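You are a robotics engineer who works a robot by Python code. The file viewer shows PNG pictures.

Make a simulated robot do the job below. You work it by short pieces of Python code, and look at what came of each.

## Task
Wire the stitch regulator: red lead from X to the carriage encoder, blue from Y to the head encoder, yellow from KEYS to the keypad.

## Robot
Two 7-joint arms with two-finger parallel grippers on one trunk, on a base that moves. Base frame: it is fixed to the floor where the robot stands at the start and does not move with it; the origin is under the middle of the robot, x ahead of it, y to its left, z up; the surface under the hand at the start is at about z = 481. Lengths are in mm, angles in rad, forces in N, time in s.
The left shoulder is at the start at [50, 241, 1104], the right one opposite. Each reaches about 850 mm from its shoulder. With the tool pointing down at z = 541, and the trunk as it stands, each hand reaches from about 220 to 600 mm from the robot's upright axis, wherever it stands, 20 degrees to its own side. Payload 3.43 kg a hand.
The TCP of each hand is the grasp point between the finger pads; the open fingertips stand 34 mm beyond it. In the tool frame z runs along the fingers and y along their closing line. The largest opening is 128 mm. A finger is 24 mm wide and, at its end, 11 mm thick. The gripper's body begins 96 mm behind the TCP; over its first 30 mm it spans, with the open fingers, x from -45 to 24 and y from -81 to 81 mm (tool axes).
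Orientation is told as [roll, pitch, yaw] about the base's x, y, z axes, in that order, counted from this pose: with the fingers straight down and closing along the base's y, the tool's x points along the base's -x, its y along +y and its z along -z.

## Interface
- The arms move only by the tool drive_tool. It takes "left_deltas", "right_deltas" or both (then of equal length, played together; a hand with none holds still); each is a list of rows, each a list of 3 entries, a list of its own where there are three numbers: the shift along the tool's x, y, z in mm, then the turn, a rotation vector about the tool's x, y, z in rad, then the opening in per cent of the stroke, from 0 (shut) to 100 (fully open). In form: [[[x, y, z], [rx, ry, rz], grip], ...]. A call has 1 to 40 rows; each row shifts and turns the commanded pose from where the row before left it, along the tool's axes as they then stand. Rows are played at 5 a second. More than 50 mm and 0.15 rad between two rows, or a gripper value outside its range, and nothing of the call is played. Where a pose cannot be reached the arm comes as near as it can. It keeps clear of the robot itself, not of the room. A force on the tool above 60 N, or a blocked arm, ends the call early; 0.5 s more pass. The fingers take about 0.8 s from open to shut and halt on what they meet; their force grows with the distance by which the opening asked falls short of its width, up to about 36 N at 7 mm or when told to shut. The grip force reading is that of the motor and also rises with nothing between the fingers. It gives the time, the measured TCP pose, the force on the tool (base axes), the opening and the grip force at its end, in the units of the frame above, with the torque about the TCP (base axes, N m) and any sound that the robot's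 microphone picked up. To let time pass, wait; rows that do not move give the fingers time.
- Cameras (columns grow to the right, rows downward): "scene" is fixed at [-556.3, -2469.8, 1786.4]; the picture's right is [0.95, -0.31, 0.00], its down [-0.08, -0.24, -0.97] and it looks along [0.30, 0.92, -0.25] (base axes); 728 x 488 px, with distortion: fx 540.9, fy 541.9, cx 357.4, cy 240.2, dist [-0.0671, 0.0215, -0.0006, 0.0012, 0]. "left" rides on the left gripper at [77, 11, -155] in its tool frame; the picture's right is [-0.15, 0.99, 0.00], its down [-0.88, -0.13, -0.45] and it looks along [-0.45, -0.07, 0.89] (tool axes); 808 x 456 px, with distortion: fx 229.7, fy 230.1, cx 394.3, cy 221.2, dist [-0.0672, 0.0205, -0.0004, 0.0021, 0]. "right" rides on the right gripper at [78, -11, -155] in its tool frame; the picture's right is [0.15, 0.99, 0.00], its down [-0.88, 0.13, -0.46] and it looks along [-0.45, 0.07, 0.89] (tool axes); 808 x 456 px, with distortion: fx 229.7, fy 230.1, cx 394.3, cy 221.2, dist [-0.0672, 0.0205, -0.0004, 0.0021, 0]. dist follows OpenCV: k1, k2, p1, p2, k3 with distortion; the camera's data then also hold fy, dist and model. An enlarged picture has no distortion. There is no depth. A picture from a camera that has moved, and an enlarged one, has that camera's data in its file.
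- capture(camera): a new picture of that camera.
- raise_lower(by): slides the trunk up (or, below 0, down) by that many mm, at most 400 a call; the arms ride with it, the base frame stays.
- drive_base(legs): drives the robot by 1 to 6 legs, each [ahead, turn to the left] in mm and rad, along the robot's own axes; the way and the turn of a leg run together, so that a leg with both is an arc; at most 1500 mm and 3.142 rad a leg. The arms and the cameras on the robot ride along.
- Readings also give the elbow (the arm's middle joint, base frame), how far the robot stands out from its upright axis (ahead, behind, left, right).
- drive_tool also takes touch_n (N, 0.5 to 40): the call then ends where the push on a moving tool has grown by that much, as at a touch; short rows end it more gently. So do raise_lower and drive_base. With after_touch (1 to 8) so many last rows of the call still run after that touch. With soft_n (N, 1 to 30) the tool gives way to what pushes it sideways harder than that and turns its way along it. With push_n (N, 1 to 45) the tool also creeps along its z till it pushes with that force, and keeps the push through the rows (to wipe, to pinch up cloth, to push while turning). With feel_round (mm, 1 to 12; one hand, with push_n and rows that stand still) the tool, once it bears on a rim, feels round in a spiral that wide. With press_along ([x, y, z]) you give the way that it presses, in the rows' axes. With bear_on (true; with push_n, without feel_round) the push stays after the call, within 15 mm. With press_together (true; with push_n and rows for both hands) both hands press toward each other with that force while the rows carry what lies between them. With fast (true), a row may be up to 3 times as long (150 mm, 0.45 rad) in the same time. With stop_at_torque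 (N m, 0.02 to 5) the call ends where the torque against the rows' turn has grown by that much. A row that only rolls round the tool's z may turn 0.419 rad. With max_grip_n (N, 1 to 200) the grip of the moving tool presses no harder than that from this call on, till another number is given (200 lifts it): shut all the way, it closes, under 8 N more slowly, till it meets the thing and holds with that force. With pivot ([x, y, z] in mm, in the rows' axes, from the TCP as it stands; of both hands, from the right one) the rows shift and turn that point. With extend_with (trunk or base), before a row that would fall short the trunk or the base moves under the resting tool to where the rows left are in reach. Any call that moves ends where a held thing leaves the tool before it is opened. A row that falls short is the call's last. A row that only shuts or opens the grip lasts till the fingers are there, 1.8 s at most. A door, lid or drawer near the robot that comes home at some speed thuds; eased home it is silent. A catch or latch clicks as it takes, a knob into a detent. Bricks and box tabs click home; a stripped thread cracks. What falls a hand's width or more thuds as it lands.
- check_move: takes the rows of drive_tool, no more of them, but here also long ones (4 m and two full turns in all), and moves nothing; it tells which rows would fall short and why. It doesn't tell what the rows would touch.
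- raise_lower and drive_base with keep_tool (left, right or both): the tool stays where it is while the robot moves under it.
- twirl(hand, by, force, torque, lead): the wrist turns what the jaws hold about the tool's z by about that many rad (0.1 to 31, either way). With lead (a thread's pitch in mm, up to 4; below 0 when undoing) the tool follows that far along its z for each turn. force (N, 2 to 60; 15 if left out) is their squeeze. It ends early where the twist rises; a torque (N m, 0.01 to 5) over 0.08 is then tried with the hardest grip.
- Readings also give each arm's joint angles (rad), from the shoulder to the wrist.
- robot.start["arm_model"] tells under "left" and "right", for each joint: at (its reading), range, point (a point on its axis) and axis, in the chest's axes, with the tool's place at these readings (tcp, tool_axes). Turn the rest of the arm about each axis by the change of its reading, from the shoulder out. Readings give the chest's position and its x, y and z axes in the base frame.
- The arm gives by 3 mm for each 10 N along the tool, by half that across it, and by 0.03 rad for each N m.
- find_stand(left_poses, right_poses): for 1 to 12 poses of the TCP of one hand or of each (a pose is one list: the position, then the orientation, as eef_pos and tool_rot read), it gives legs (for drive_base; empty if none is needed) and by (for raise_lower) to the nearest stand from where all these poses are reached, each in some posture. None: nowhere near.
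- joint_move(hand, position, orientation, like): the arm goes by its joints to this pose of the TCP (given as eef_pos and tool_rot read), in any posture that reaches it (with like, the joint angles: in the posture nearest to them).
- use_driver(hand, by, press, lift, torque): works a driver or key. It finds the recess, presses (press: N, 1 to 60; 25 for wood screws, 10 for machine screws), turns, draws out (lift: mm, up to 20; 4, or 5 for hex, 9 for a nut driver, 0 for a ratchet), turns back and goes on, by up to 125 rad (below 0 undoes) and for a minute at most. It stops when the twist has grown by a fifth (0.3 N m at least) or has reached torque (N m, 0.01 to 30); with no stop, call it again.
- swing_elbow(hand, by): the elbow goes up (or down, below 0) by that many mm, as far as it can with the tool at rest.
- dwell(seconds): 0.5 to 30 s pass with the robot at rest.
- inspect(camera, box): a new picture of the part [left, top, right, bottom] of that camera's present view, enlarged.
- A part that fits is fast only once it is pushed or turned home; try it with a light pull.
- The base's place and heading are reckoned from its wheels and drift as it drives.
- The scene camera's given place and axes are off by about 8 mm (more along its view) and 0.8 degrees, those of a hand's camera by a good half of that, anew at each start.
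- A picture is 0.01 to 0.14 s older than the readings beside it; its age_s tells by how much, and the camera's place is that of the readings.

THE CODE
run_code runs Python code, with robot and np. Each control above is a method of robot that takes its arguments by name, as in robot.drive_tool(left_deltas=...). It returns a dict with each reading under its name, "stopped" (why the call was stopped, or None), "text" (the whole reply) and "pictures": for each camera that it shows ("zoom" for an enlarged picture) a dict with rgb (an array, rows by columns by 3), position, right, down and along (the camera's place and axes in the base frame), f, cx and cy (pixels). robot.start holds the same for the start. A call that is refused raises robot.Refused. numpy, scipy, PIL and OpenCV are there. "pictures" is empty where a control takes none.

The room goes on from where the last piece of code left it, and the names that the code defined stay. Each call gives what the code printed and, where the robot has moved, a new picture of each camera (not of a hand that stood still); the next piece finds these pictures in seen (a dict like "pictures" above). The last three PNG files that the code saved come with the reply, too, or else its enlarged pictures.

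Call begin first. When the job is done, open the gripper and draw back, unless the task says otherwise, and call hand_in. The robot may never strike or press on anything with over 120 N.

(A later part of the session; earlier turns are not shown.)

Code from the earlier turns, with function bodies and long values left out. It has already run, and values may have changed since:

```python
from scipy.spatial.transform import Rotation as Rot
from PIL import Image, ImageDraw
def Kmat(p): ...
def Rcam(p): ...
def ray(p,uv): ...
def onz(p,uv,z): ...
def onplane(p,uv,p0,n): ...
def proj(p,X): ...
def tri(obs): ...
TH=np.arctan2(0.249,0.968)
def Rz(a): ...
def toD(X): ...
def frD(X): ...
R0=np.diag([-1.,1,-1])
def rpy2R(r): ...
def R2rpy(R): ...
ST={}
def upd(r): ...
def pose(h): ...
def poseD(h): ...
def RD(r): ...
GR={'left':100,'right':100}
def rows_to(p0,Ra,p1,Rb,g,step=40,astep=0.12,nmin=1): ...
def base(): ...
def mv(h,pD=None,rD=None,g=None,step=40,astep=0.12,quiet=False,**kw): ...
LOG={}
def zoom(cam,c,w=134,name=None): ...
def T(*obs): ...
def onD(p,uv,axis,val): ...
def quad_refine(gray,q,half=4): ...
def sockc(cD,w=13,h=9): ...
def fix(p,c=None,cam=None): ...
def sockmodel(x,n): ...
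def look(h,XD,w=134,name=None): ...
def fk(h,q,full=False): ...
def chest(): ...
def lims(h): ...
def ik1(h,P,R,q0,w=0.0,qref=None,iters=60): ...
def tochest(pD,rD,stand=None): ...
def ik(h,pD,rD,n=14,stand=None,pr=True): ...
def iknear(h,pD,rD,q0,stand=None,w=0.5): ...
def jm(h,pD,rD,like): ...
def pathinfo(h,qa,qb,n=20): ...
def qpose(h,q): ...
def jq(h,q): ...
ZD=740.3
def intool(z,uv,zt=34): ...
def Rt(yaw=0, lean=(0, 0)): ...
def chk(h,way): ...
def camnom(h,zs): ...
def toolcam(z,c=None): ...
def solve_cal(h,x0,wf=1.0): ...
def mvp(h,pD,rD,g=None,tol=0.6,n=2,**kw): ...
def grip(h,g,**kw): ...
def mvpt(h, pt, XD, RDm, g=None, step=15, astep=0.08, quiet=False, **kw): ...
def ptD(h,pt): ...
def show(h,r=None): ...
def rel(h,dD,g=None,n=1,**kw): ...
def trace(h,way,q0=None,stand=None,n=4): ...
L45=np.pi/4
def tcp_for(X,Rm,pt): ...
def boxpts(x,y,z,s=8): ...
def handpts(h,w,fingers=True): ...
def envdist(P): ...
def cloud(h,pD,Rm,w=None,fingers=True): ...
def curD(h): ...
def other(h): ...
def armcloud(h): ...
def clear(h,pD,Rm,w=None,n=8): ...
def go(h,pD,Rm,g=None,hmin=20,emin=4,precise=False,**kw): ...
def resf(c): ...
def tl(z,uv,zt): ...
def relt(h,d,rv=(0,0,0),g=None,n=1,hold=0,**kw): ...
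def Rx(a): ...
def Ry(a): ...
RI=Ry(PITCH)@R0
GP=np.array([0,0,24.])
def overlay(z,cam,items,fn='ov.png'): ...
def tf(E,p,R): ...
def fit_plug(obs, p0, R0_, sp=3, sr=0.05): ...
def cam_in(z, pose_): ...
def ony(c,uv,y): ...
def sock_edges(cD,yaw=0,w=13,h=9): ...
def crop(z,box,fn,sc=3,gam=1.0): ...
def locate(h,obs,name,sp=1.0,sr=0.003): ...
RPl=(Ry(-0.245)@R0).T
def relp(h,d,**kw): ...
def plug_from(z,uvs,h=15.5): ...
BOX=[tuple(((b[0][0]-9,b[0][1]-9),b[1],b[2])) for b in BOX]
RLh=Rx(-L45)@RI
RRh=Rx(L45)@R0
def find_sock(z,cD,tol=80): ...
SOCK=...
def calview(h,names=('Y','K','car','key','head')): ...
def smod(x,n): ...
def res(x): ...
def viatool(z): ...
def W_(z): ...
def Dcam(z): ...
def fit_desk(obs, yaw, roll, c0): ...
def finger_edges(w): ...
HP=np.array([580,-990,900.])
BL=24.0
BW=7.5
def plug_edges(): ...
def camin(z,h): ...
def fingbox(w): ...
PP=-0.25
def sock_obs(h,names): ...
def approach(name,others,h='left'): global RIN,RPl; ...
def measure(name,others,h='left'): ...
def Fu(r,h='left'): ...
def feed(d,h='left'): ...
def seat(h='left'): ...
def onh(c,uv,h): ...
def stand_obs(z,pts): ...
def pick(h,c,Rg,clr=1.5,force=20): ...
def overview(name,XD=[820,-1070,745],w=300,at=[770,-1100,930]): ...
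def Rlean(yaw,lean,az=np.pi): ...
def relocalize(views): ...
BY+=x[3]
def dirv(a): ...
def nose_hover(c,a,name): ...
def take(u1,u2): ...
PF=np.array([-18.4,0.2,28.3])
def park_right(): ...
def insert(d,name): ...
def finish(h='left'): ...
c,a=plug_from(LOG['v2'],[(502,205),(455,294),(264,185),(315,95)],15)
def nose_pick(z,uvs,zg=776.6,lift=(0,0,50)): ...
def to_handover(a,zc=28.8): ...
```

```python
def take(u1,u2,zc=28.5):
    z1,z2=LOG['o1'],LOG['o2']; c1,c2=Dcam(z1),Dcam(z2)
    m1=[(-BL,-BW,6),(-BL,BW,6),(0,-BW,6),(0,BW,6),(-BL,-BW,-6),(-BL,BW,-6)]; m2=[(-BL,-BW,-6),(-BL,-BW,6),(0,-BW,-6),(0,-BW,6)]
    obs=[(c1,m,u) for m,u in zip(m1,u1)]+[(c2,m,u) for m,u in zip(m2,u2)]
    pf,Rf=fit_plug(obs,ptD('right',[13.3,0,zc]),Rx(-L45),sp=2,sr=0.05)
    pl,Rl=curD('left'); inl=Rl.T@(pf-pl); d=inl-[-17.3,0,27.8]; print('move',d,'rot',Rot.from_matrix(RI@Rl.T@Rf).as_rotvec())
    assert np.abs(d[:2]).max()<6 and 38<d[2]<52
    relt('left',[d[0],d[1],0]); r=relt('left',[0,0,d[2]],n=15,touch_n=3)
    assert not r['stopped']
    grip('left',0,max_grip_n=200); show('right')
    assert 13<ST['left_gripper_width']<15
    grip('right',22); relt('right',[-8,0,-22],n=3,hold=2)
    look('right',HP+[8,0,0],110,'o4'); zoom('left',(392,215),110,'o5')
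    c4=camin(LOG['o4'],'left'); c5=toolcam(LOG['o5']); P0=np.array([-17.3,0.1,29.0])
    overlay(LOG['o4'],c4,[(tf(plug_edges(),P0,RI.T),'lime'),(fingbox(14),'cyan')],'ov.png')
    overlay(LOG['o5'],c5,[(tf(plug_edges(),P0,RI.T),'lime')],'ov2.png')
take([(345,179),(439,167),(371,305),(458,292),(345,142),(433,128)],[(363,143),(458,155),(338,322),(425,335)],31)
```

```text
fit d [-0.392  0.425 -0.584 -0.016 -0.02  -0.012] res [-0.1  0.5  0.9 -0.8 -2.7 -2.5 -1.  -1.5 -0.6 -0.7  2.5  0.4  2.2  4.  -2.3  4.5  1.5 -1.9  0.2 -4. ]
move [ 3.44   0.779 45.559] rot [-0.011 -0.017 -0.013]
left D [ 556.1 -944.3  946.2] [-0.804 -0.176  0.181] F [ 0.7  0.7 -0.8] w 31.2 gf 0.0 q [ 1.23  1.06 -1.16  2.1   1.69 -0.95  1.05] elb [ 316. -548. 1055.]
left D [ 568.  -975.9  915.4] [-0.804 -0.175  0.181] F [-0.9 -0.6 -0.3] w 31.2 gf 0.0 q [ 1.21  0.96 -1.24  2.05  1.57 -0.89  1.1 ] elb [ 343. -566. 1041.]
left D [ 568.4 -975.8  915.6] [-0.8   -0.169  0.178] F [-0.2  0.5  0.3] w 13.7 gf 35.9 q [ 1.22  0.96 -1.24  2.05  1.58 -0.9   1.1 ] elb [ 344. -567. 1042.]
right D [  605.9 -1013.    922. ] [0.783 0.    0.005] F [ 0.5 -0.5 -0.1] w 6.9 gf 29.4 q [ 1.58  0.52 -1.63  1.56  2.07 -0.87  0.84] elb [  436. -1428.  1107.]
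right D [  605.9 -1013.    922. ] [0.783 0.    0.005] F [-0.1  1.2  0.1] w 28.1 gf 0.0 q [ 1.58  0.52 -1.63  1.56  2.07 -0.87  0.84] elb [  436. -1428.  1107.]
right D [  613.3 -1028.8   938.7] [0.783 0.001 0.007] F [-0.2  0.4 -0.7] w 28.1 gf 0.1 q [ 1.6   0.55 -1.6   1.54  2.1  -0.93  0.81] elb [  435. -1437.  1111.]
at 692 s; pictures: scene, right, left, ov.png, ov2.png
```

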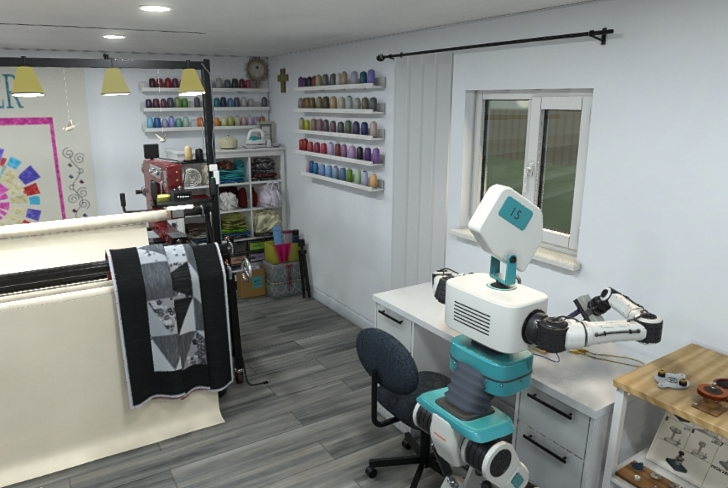

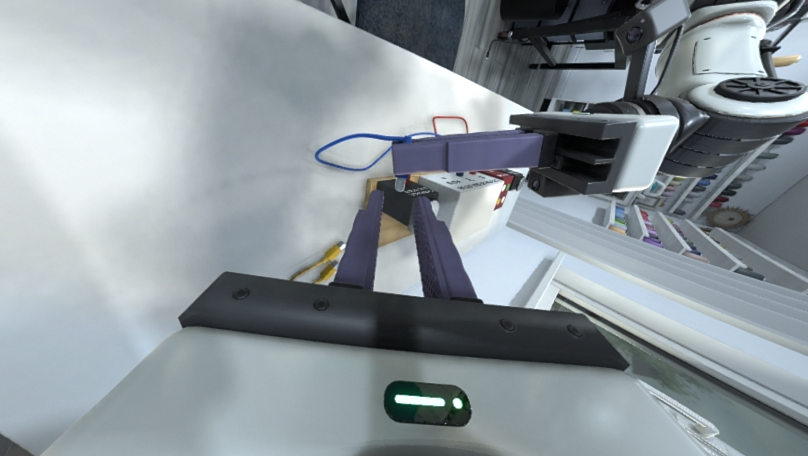

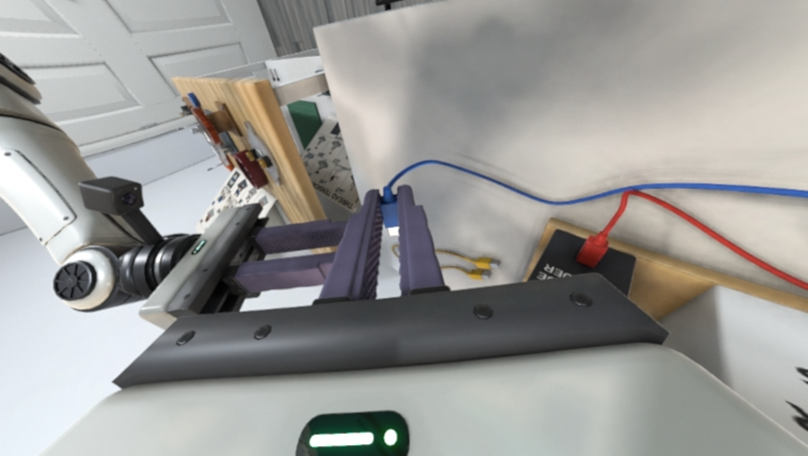

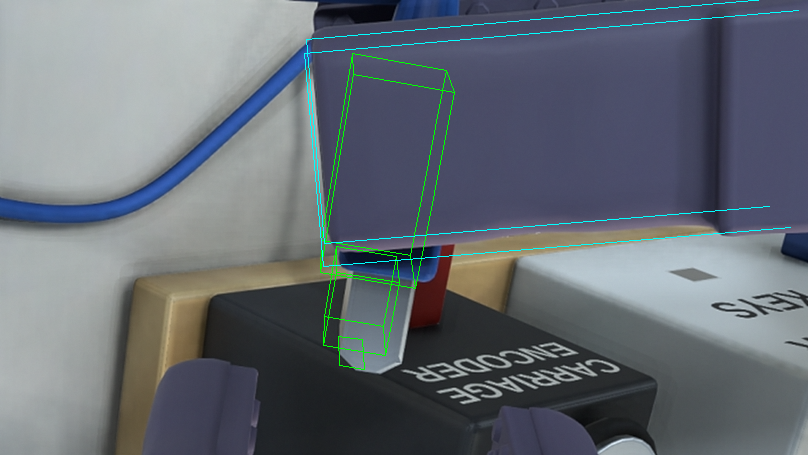

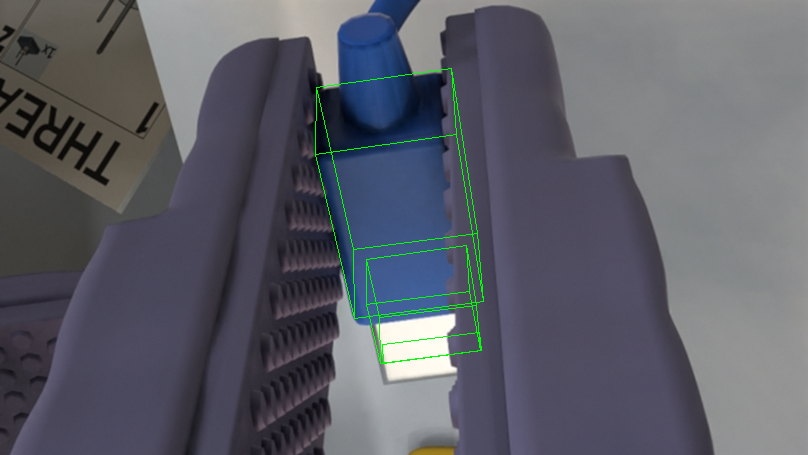

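```python
print(SOCK, BY, PF, PP)
print(curD('left'), curD('right'))
```

```text
{'X': array([ 653.917, -599.227,  789.429]), 'Y': array([ 653.959, -664.227,  789.429]), 'K': array([ 653.843, -729.229,  789.424]), 'car': array([ 653.542, -854.145,  789.448]), 'key': array([ 654.126, -479.196,  789.647]), 'head': array([ 654.232, -384.291,  789.758])} -0.002563168051045241 [-18.4   0.2  28.3] -0.25
(array([ 568.41, -975.87,  915.6 ]), array([[-0.97 , -0.005,  0.243],
       [-0.175,  0.707, -0.685],
       [-0.168, -0.707, -0.687]])) (array([  613.333, -1028.831,   938.7  ]), array([[-1.   , -0.004, -0.006],
       [-0.007,  0.709,  0.705],
       [ 0.001,  0.705, -0.709]]))
at 692 s; pictures: none, as the robot has not moved
```

```python
PF=np.array([-17.3,0.2,27.6]); park_right(); RIN=Rz(BY)@Ry(PP)@R0
r=go('left',tcp_for(np.array([580,-850,890.]),RIN,PF),RIN,step=15,astep=0.08,touch_n=3)
if not r['stopped']:
    r=go('left',tcp_for(np.array([585,-620,880.]),RIN,PF),RIN,step=15,touch_n=3)
zoom('scene',(470,240),200,'s')
```

```text
right D [  623.5 -1064.1   973.3] [0.783 0.001 0.007] F [ 0.   0.2 -0.7] w 28.1 gf 0.0 q [ 1.63  0.61 -1.55  1.51  2.15 -1.04  0.76] elb [  425. -1451.  1122.]
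left D [ 556.4 -850.2  910.9] [-0.001 -0.254 -0.004] F [0.1 0.6 0. ] w 13.7 gf 35.8 q [ 1.52  0.89 -1.39  2.09  1.38 -1.61  1.18] elb [ 371. -580. 1097.]
left D [ 560.6 -618.4  903.3] [-0.001 -0.254 -0.004] F [-0.1  0.5  0.1] w 13.7 gf 36.1 q [ 1.44  1.42 -1.34  1.88  1.48 -1.44  0.46] elb [ 223. -505. 1100.]
at 710 s; pictures: scene, right, left, 831_zoom.png
```

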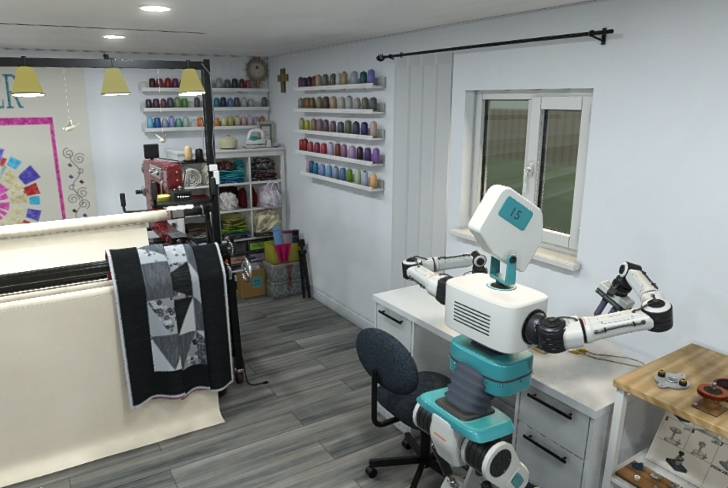

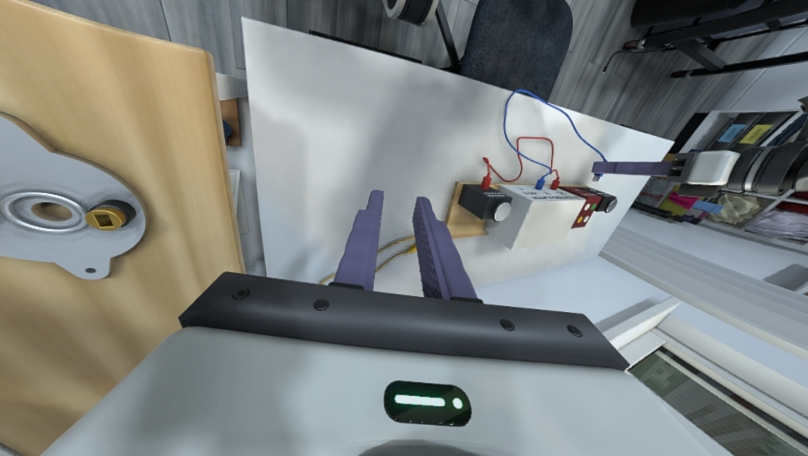

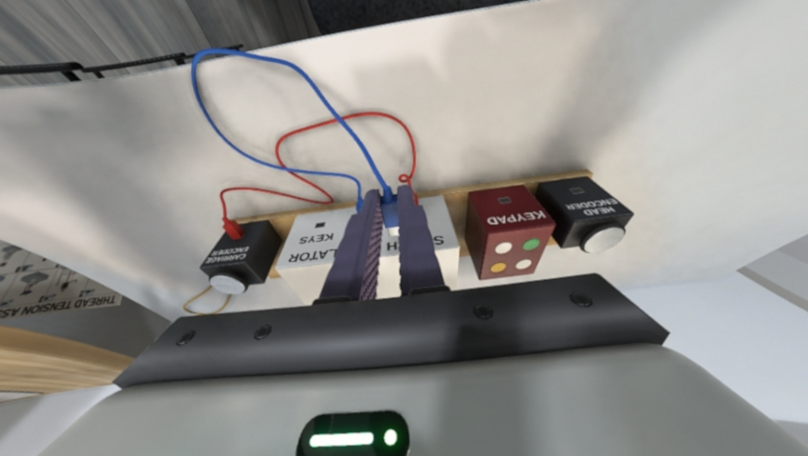

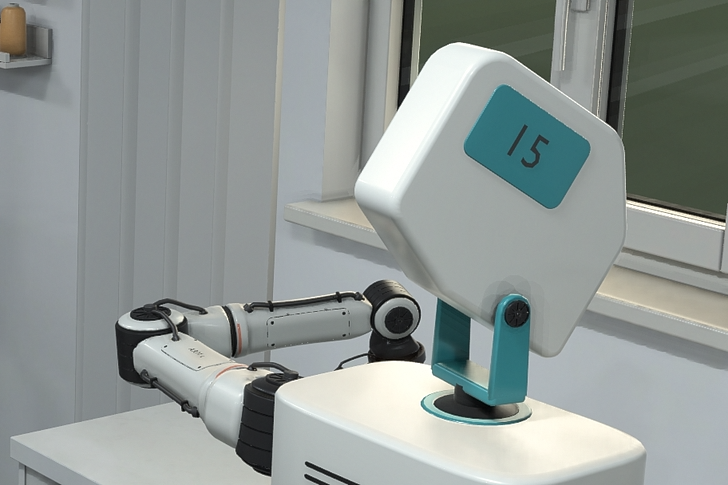

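```python
def chk(h,pD,Rm):
    p0,Ra=pose(h)
    rows=rows_to(p0,Ra,frD(np.array(pD,float)),Rz(TH)@Rm,GR[h],40,0.12)
    r=robot.check_move(**{h+'_deltas':rows}); print(r['text'][:600])
chk('left',tcp_for(SOCK['head']+[6,0,0],RIN,PF),RIN)
```

```text
every row is in reach
at 710 s; pictures: scene
```

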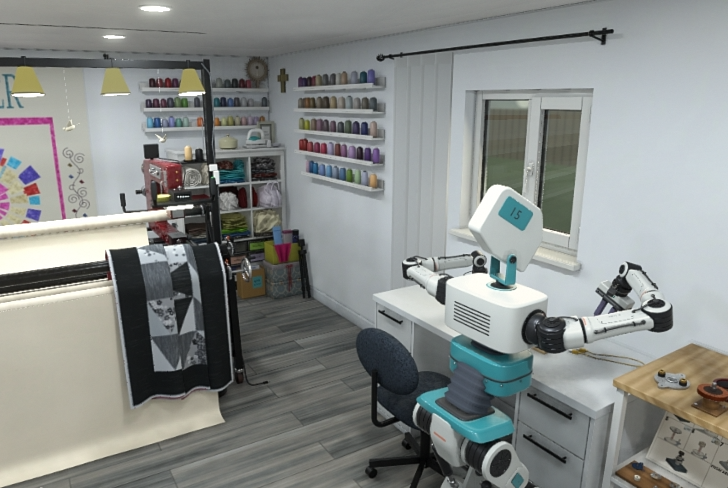

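```python
r=go('left',tcp_for(np.array([600,-479,840.]),RIN,PF),RIN,step=15,touch_n=3)
assert not r['stopped']
dk=approach('key',['head']); KEYCAL=(curD('left'),dk.copy(),PF.copy())
r=go('left',tcp_for(np.array([615,-384,800.]),RIN,PF),RIN,step=10,touch_n=3)
assert not r['stopped']
d=approach('head',['key'])
```

```text
left D [ 577.7 -481.3  861.8] [ 0.001 -0.248 -0.005] F [-0.2  0.  -1.1] w 13.7 gf 36.4 q [ 1.34  1.44 -1.34  1.43  1.54 -1.32 -0.01] elb [ 219. -503. 1092.]
left D [ 605.9 -480.4  812.1] [ 0.005 -0.246 -0.006] F [ 0.2 -0.3  0. ] w 13.7 gf 35.8 q [ 1.3   1.33 -1.43  1.29  1.55 -1.19 -0.04] elb [ 251. -512. 1082.]
shift D [0.217 0.158 0.432] rot [ 0.  0. -0.] rms 0.15157257427855217
socket in plug frame [24.907  1.271  0.627]
left D [ 591.6 -384.8  821.7] [-0.004 -0.255 -0.004] F [-0.6  0.9 -0.3] w 13.7 gf 35.9 q [ 1.29  1.28 -1.36  0.9   1.66 -1.24 -0.42] elb [ 263. -517. 1081.]
left D [ 605.8 -385.2  811.1] [-0.006 -0.254 -0.003] F [-0.  -0.5 -0.2] w 13.7 gf 36.2 q [ 1.28  1.22 -1.35  0.8   1.66 -1.24 -0.45] elb [ 281. -526. 1072.]
shift D [-0.068 -0.218  0.059] rot [ 0. -0. -0.] rms 0.11195249119681935
socket in plug frame [24.639  0.795  0.991]
at 727 s; pictures: scene, left, ov.png
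```

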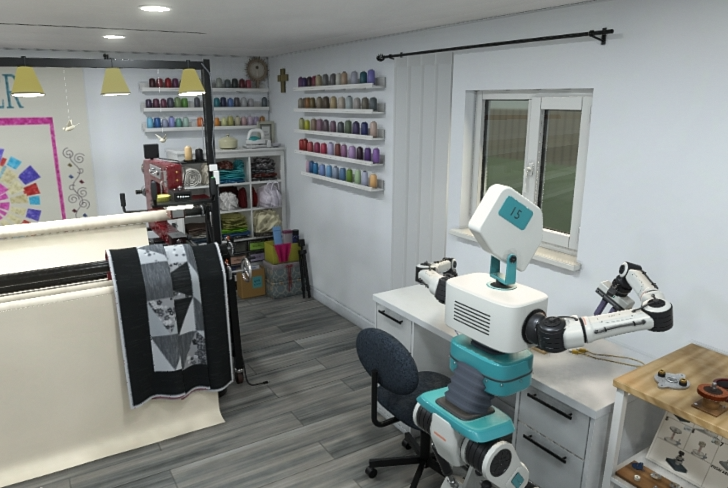

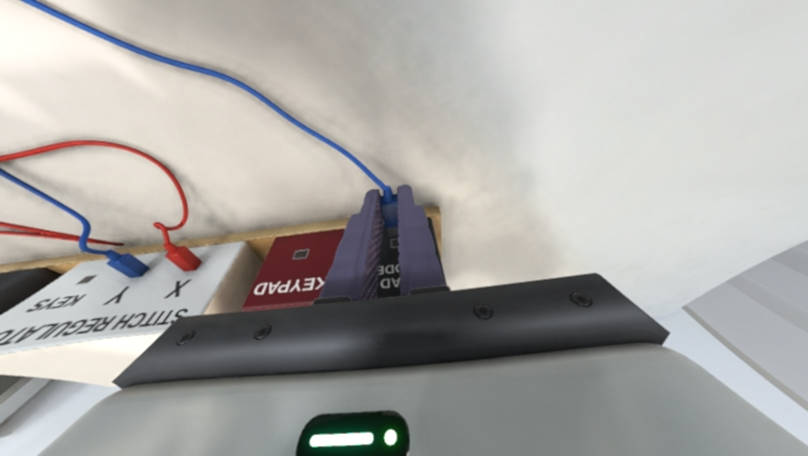

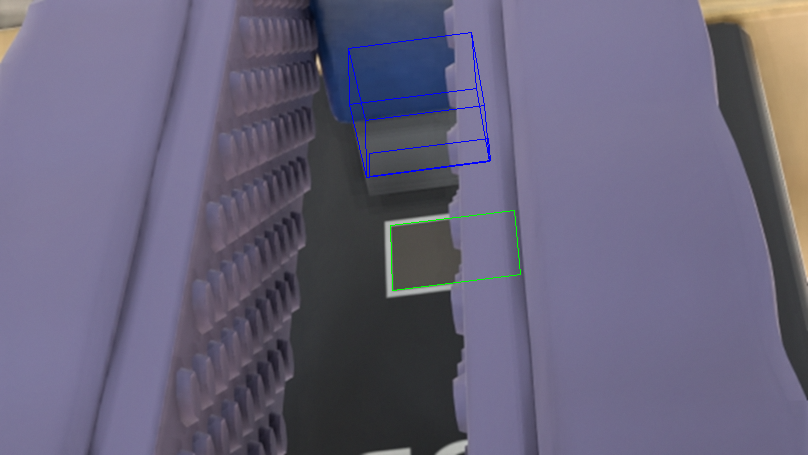

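```python
old=LOG['o5']['rgb'].copy()
z=zoom('left',(392,215),110,'o6')
overlay(z,toolcam(z),[(tf(plug_edges(),PF,RPl),'lime')],'ov2.png')
Image.fromarray(np.vstack([old,z['rgb']])).save('cmp.png')
```

```text
at 727 s; pictures: ov2.png, cmp.png
```

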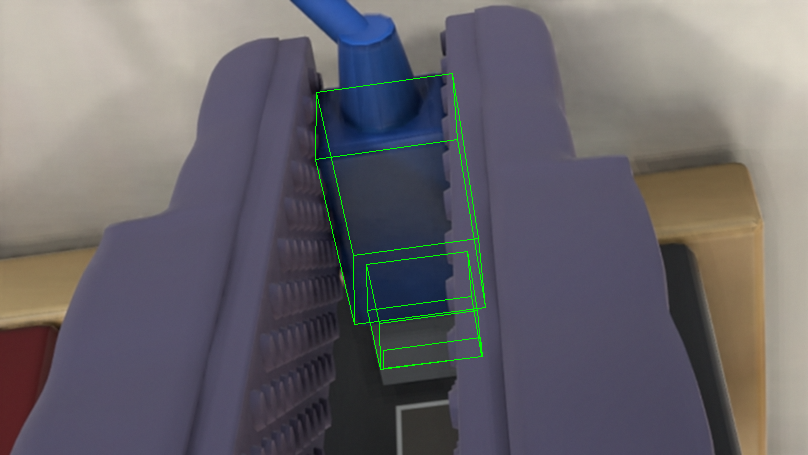

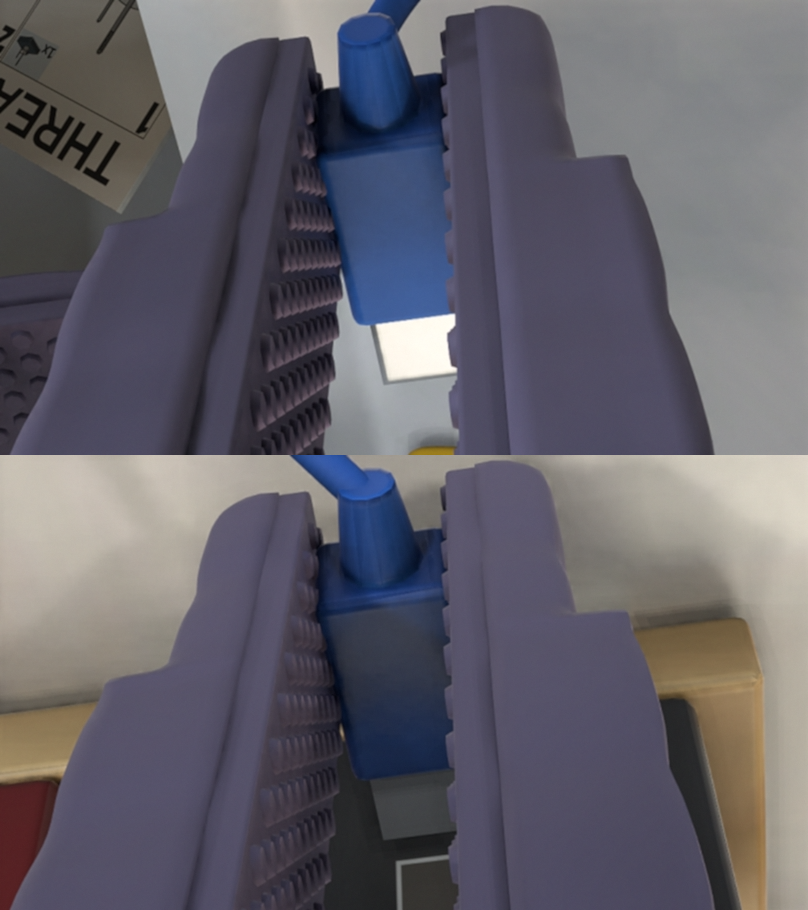

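```python
ok=insert(d,'head'); print(ok)
```

```text
left D [ 615.1 -384.   813.8] [-0.005 -0.254 -0.005] F [-0.   0.7  0.1] w 13.7 gf 36.2 q [ 1.3   1.17 -1.35  0.74  1.64 -1.25 -0.48] elb [ 296. -530. 1072.]
   front [ 638.799 -384.098  791.432] mean F [ 0.227 -0.162  0.05 ]
left D [ 625.1 -383.6  812.3] [-0.006 -0.249 -0.005] F [-3.1 -0.4 -0.2] w 13.7 gf 35.6 q [ 1.31  1.12 -1.35  0.65  1.64 -1.26 -0.51] elb [ 310. -539. 1073.]
   front [ 648.707 -383.709  789.814] mean F None
depth 6.974296757383854
left D [ 625.6 -383.5  812.4] [-0.007 -0.245 -0.004] F [-3.4 -1.3 -0.5] w 13.7 gf 36.0 q [ 1.31  1.11 -1.35  0.64  1.63 -1.26 -0.51] elb [ 313. -541. 1068.]
   front [ 649.054 -383.618  789.82 ] mean F [-4.181 -0.36  -0.24 ]
left D [ 624.6 -382.7  811.7] [-0.007 -0.244 -0.004] F [-7.1 -2.3  0.4] w 13.7 gf 36.0 q [ 1.32  1.1  -1.34  0.61  1.63 -1.27 -0.52] elb [ 313. -541. 1074.]
   front [ 648.019 -382.738  789.096] mean F [-7.797 -2.052  0.14 ]
left D [ 624.7 -382.8  811.9] [-0.007 -0.242 -0.004] F [-9.1 -1.4 -0.1] w 13.7 gf 35.7 q [ 1.32  1.09 -1.34  0.6   1.63 -1.27 -0.52] elb [ 318. -541. 1072.]
   front [ 648.142 -382.885  789.249] mean F [-9.386 -1.767  0.01 ]
left D [ 627.3 -383.7  811.6] [-0.007 -0.242 -0.006] F [-7.6 -2.2  0. ] w 13.7 gf 36.3 q [ 1.32  1.08 -1.34  0.58  1.63 -1.27 -0.54] elb [ 321. -545. 1071.]
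   front [ 650.707 -383.798  788.949] mean F [-8.822 -2.305  0.31 ]
left D [ 630.6 -383.1  811.8] [-0.005 -0.242 -0.005] F [-8.9 -1.1  0.8] w 13.7 gf 35.8 q [ 1.33  1.06 -1.34  0.56  1.62 -1.27 -0.54] elb [ 319. -547. 1071.]
   > heard: snap
   front [ 653.961 -383.111  789.149] mean F [-8.511 -1.858 -0.22 ]
True
at 739 s; pictures: scene, left, 857_zoom.png, 863_zoom.png
```

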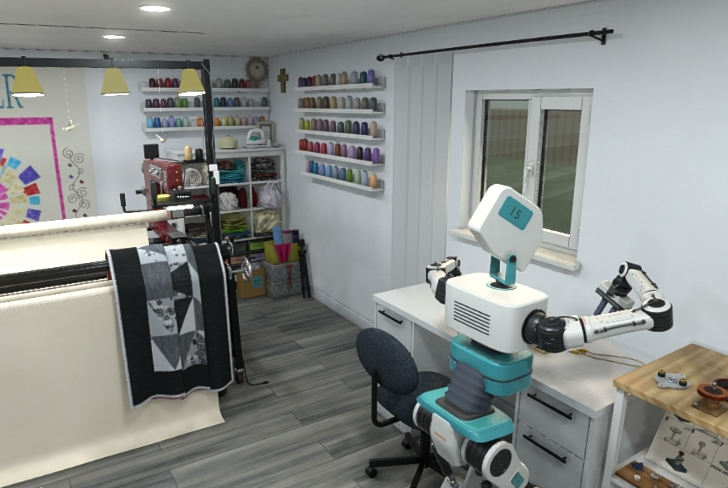

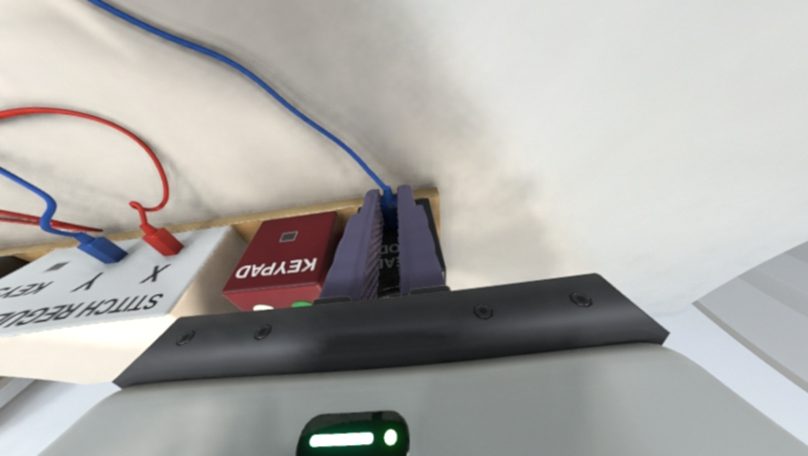

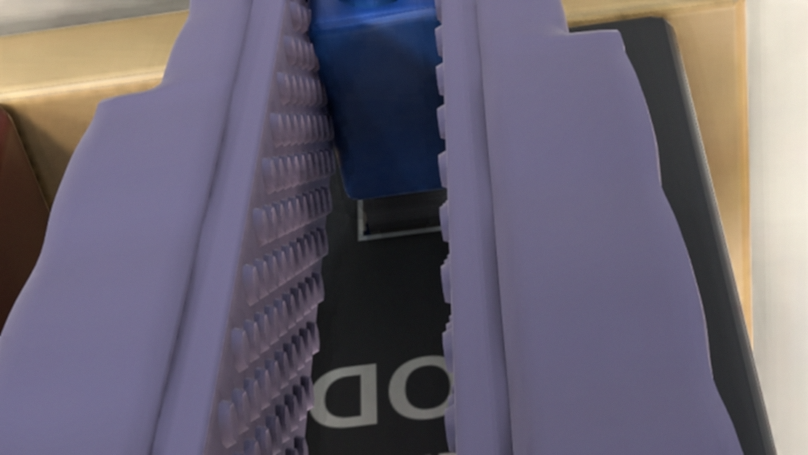

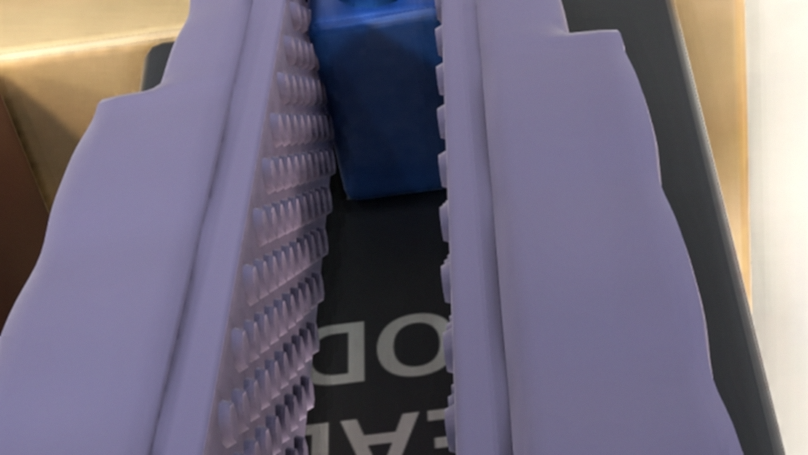

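```python
finish()
r=go('left',[580,-450,930],Ry(-0.25)@R0,g=24,step=20)
look('left',SOCK['head'],134,'hd')
```

```text
+1.2 [ 654.  -383.2  789.3] [-10.   -2.    0.2] []
  +1.2 [ 654.  -383.1  789.3] [-12.4  -2.7   0.8] []
  -4.5 [ 654.1 -383.2  789.2] [-5.  -1.2  0.2] []
  -0.9 [ 654.  -383.1  789.1] [-2.8  0.9  0.2] []
  -0.9 [ 654.  -383.2  789.1] [-2.7  0.9 -0. ] []
  -0.9 [ 654.  -383.3  789.1] [ 0.2  2.5 -0.4] []
  -0.9 [ 654.  -383.3  789.1] [1.8 2.3 0. ] []
  -0.9 [ 654.  -383.2  789.1] [4.7 2.8 0.1] []
  +2.1 [ 653.9 -383.2  789.1] [ 1.7  2.1 -0.2] []
left D [ 627.9 -384.3  812.1] [-0.003 -0.255 -0.002] F [ 0.3 -0.5  0.1] w 27.7 gf 0.1 q [ 1.31  1.1  -1.33  0.62  1.63 -1.25 -0.52] elb [ 312. -542. 1069.]
left D [ 614.2 -382.7  870.5] [-0.003 -0.255 -0.002] F [ 0.2 -0.8  0.1] w 27.7 gf 0.0 q [ 1.44  1.2  -1.37  0.78  1.59 -1.36 -0.44] elb [ 288. -527. 1094.]
left D [ 580.4 -451.3  929.3] [ 0.    -0.248 -0.001] F [0.5 0.8 0.5] w 30.9 gf 0.1 q [ 1.5   1.4  -1.32  1.3   1.54 -1.5  -0.11] elb [ 231. -506. 1107.]
at 752 s; pictures: scene, left, 873_zoom.png, 879_zoom.png
```

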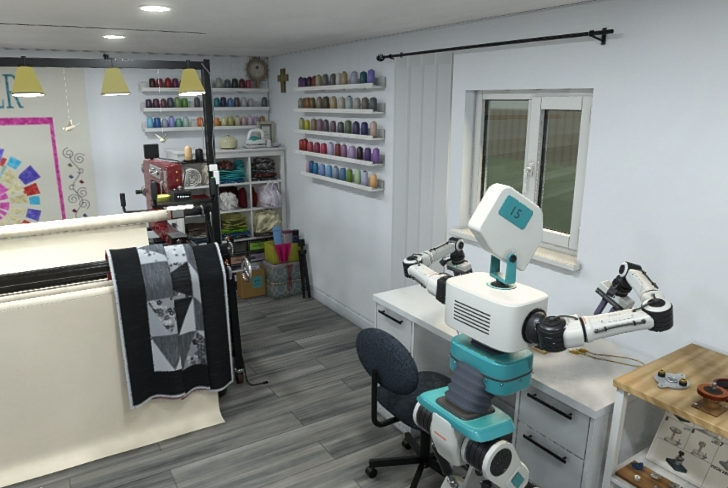

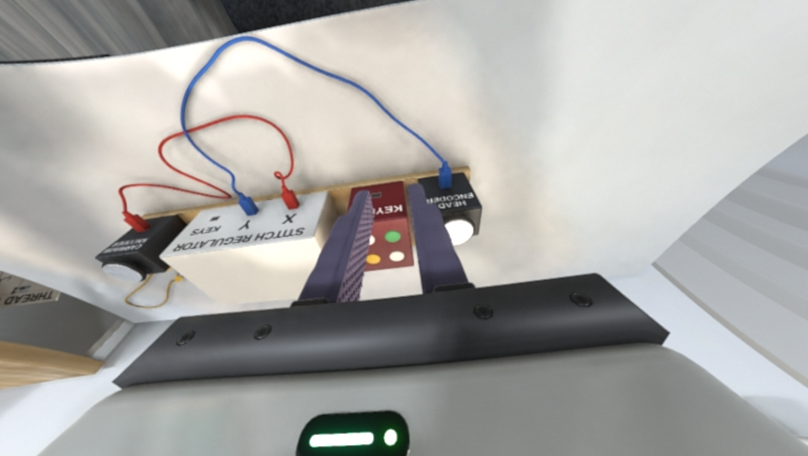

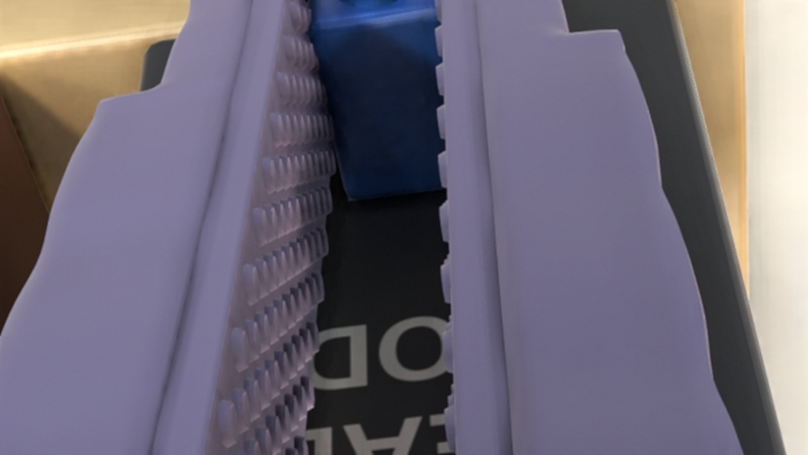

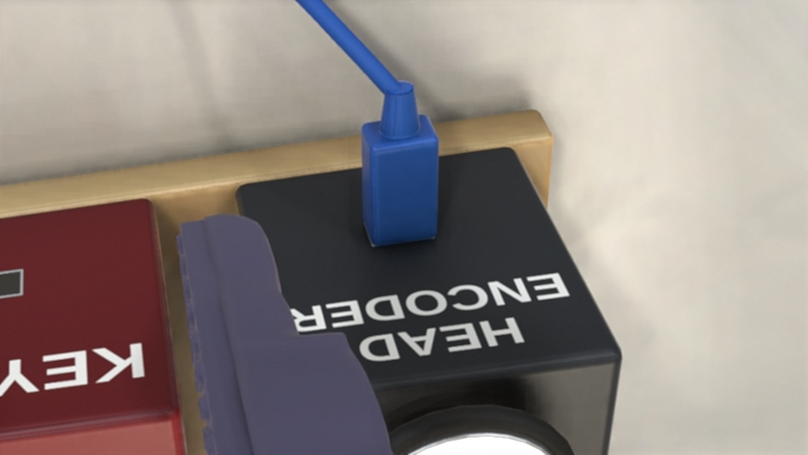

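```python
go('right',[560,-1260,1020],Ry(-0.3)@R0)
go('left',[600,-750,960],Ry(-0.3)@R0,g=18,quiet=True)
go('left',[720,-990,900],Rlean(-0.5,0.42,np.pi+0.3),g=18)
z=look('left',[805,-970,750],134,'y')
print(BOX)
```

```text
right D [  562.6 -1260.9  1021.2] [-0.002 -0.307  0.001] F [ 0.5  0.3 -0.1] w 28.1 gf 0.1 q [ 2.12  0.89 -1.74  2.01  1.71 -1.52  1.1 ] elb [  339. -1519.  1210.]
left D [ 719.5 -988.9  901.6] [ 0.305 -0.284 -0.546] F [0.2 1.  0.6] w 22.7 gf 0.0 q [ 1.59  0.21 -1.56  1.27  1.18 -1.5   0.58] elb [ 466. -765. 1114.]
[((643, 800), (-903, -345), (700, 756)), ((652, 795), (-775, -555), (700, 858)), ((649, 751), (-520, -345), (700, 868)), ((652, 730), (-888, -820), (700, 868)), ((448, 1041), (-1295, 155), (700, 740.3)), ((480, 1050), (-2200, -1298), (0, 862)), ((1, 121), (-730, -295), (400, 890)), ((976, 1191), (-2000, 2000), (0, 2500)), ((500, 1050), (-2200, -1375), (0, 950))]
at 757 s; pictures: scene, right, left, 885_zoom.png
```

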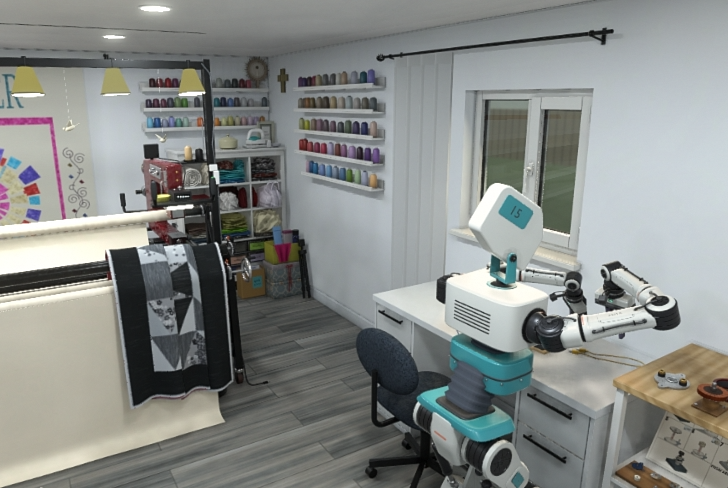

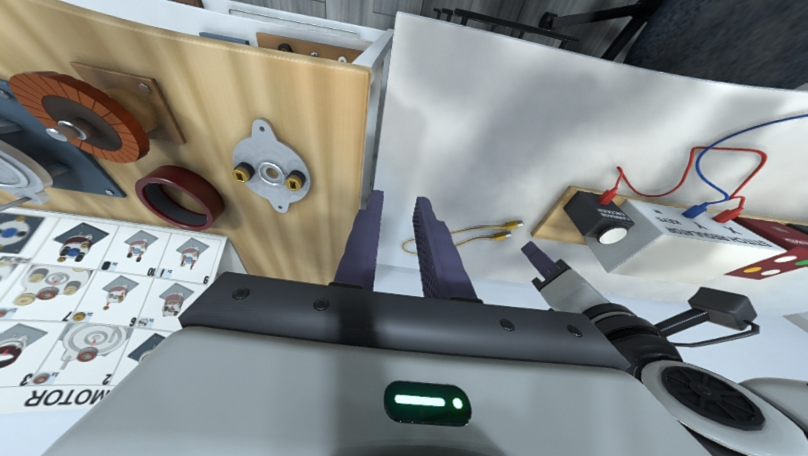

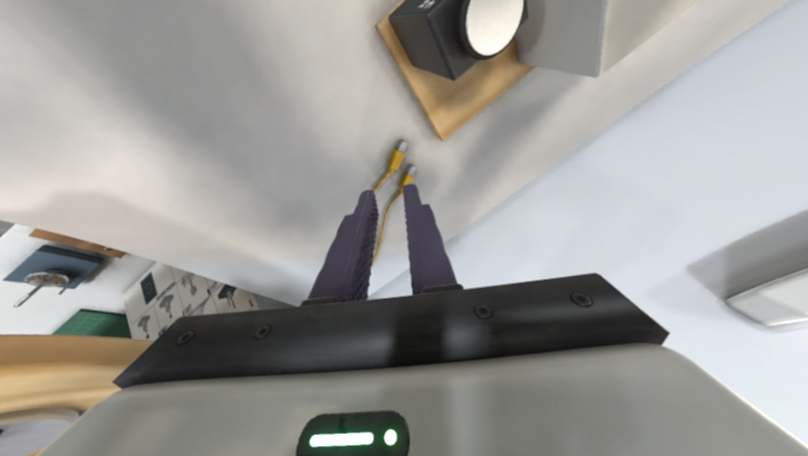

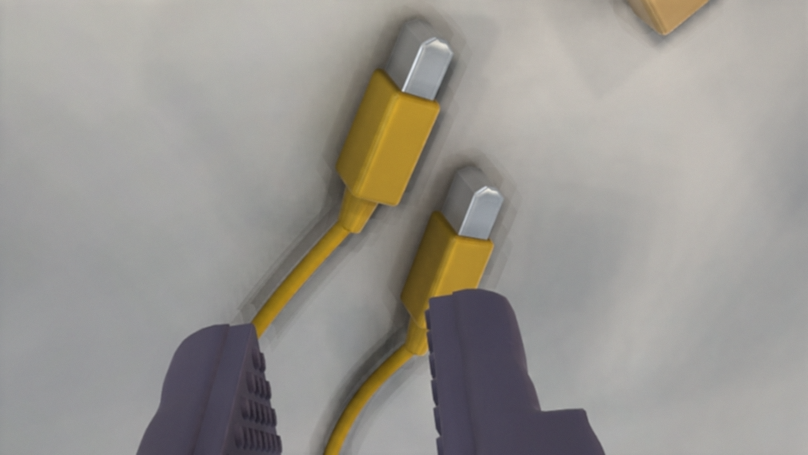

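```python
c,a=plug_from(LOG['y'],[(403,92),(440,102),(397,206),(358,198)],15); c[2]=ZD+7.5
for lean,az in [(0.25,np.pi),(0.3,np.pi+0.3),(0.3,np.pi+0.6),(0.35,np.pi+0.6),(0.35,np.pi+0.9)]:
    Rg=Rlean(a-np.pi,lean,az); tg=tcp_for(c,Rg,[0,0,28]); P=cloud('left',tg,Rg,23)
    print(lean,az,envdist(P).round(),P[:,2].min()); chk('left',tg,Rg)
```

```text
centre [ 782.25  -960.507  755.3  ] dir 2.1291759286967644 len 25.869785508725148 wid 9.448101422644516 10.155424811418333
0.25 3.141592653589793 [ 35.  80. 325.  19.   0. 256. 555. 135. 333.] 735.6924864141855
every row is in reach
0.3 3.441592653589793 [ 35.  96. 340.  22.   0. 244. 552. 140. 317.] 734.7333792992216
every row is in reach
0.3 3.741592653589793 [ 35. 114. 356.  34.   0. 232. 566. 134. 303.] 735.2769812364322
every row is in reach
0.35 3.741592653589793 [ 35. 118. 360.  34.   0. 226. 559. 140. 298.] 734.284035368505
every row is in reach
0.35 4.0415926535897935 [ 35. 135. 376.  51.   0. 212. 580. 130. 276.] 733.515893007172
left hand would fall short: row 5 (row 5: the arm is stretched; short by 10.0 mm and 0.035 rad; the last pose is in reach with the trunk moved by -100.0 mm; with extend_with the robot looks for a place from which the rows are in reach)
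at 757 s; pictures: scene
```

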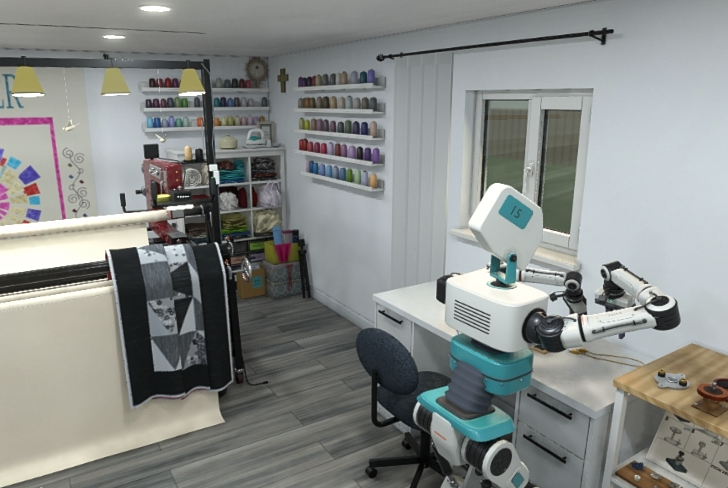

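```python
Rg=Rlean(a-np.pi,0.3,np.pi+0.45); tg=tcp_for(c,Rg,[0,0,28])
go('left',tg-38*Rg[:,2],Rg,g=17,precise=True)
z=look('left',c,110,'y2')
```

```text
left D [ 765.7 -967.6  812.3] [ 0.299 -0.035 -1.023] F [ 1.3  0.4 -0.3] w 21.7 gf 0.1 q [ 1.45  0.05 -1.6   0.78  1.23 -1.35 -0.23] elb [ 470. -813. 1072.]
at 761 s; pictures: scene, left, 899_zoom.png
```

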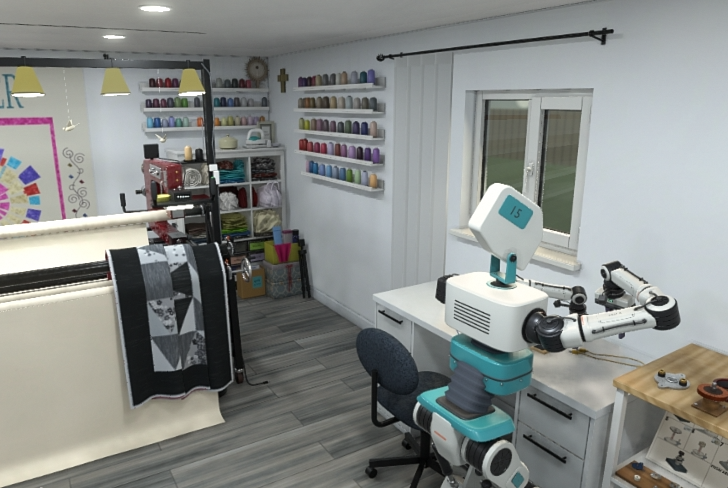

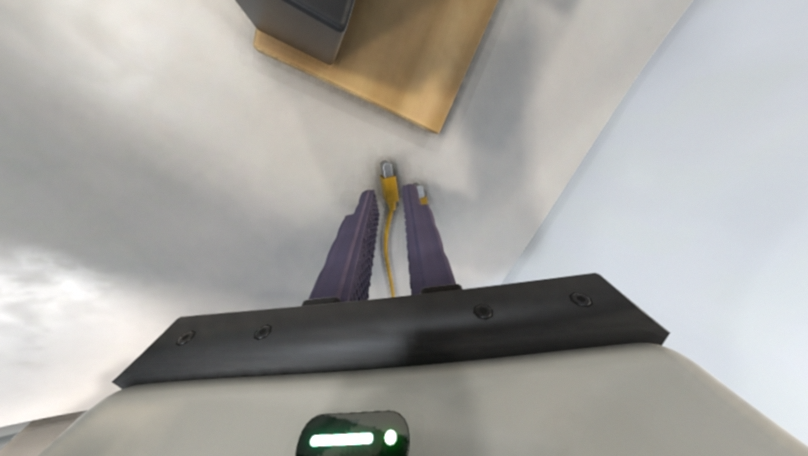

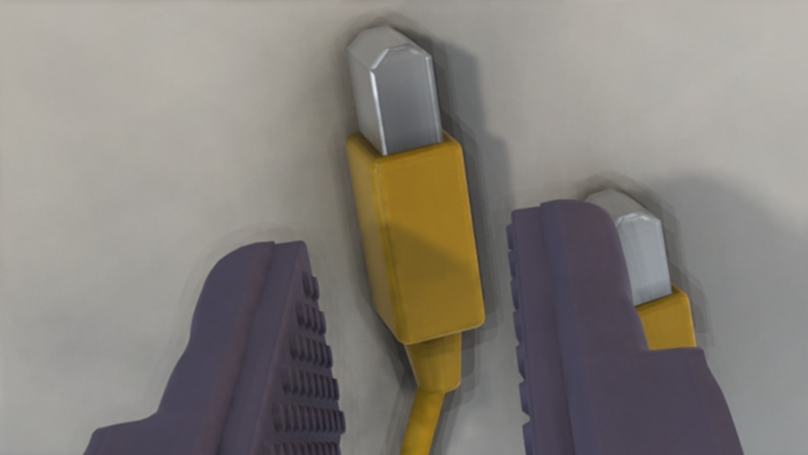

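```python
c,a=plug_from(LOG['y2'],[(374,160),(461,143),(485,325),(398,345)],15); c[2]=ZD+7.5
Rg=Rlean(a-np.pi,0.3,np.pi+0.45); tg=tcp_for(c,Rg,[0,0,28])
mv('left',tg-34*Rg[:,2],Rg,quiet=True)
r=pick('left',c,Rg); p,R=curD('left'); pt=R.T@(c-p); print(pt)
r=rel('left',[-8,-4,30],n=5,touch_n=3)
z=zoom('left',(392,200),134,'y3')
```

```text
centre [ 782.15  -960.004  755.3  ] dir 2.095772209993517 len 25.351600264100483 wid 11.438688610627096 12.156286100999036
left D [ 773.7 -965.5  781.2] [ 0.3   -0.02  -1.052] F [-0.3  0.4  2.2] w 12.5 gf 18.2 q [ 1.4  -0.01 -1.61  0.64  1.22 -1.29 -0.33] elb [ 463. -831. 1055.]
[ 1.214 -0.238 34.869]
left D [ 766.  -968.7  811.6] [ 0.298 -0.017 -1.052] F [ 0.1 -0.5 -0.3] w 11.9 gf 20.3 q [ 1.46  0.04 -1.63  0.76  1.26 -1.34 -0.27] elb [ 468. -815. 1074.]
at 768 s; pictures: scene, left, 906_zoom.png
```

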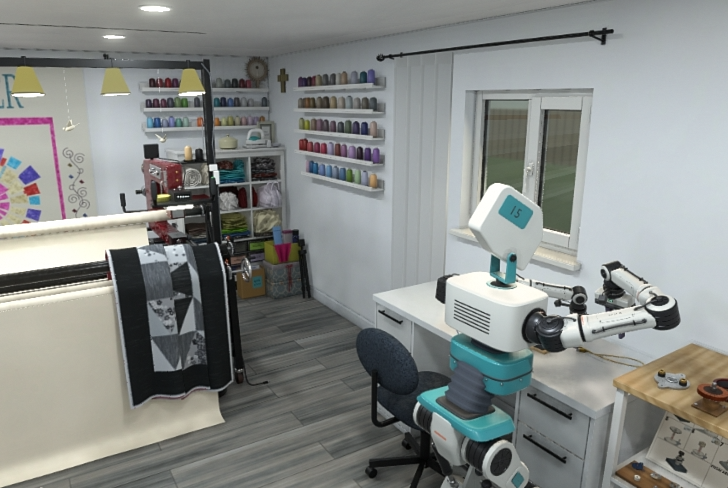

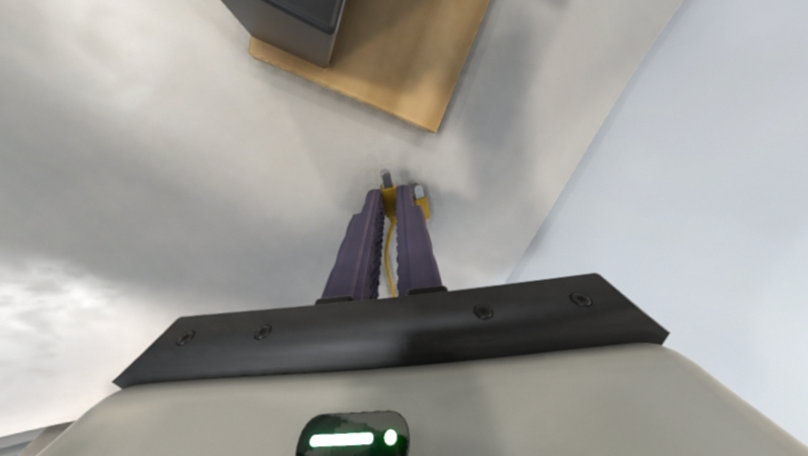

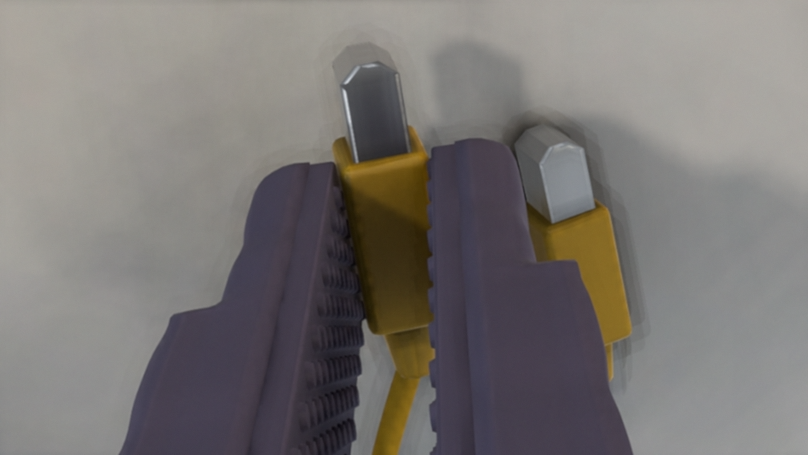

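```python
R2=Rt(2.1-np.pi)
r=go('left',tcp_for(np.array([680,-1010,775.]),Rlean(2.1-np.pi,0.15,np.pi+0.45),pt),Rlean(2.1-np.pi,0.15,np.pi+0.45),step=12,touch_n=3)
assert not r['stopped']
r=go('left',tcp_for(np.array([570,-1030,765.]),R2,pt),R2,step=12,touch_n=3)
assert not r['stopped']
r=go('left',tcp_for(np.array([575,-1035,752.]),R2,pt),R2,step=5,touch_n=3,emin=0)
z=zoom('left',(392,200),134,'y3')
```

```text
left D [  676.7 -1012.6   809.6] [ 0.153 -0.008 -1.041] F [ 0.1  0.5 -0.4] w 11.9 gf 20.2 q [ 1.47  0.13 -1.61  1.13  1.35 -1.47 -0.02] elb [ 470. -791. 1069.]
left D [  569.8 -1031.1   799.8] [ 0.006 -0.004 -1.04 ] F [-0.5  0.1 -0.6] w 11.8 gf 19.9 q [ 1.43  0.25 -1.58  1.52  1.43 -1.51  0.23] elb [ 461. -748. 1055.]
left D [  575.5 -1035.4   785.5] [-0.001 -0.005 -1.04 ] F [0.  0.2 0.3] w 11.8 gf 20.4 q [ 1.4   0.23 -1.59  1.46  1.42 -1.49  0.2 ] elb [ 462. -754. 1044.]
at 778 s; pictures: scene, left, 911_zoom.png
```

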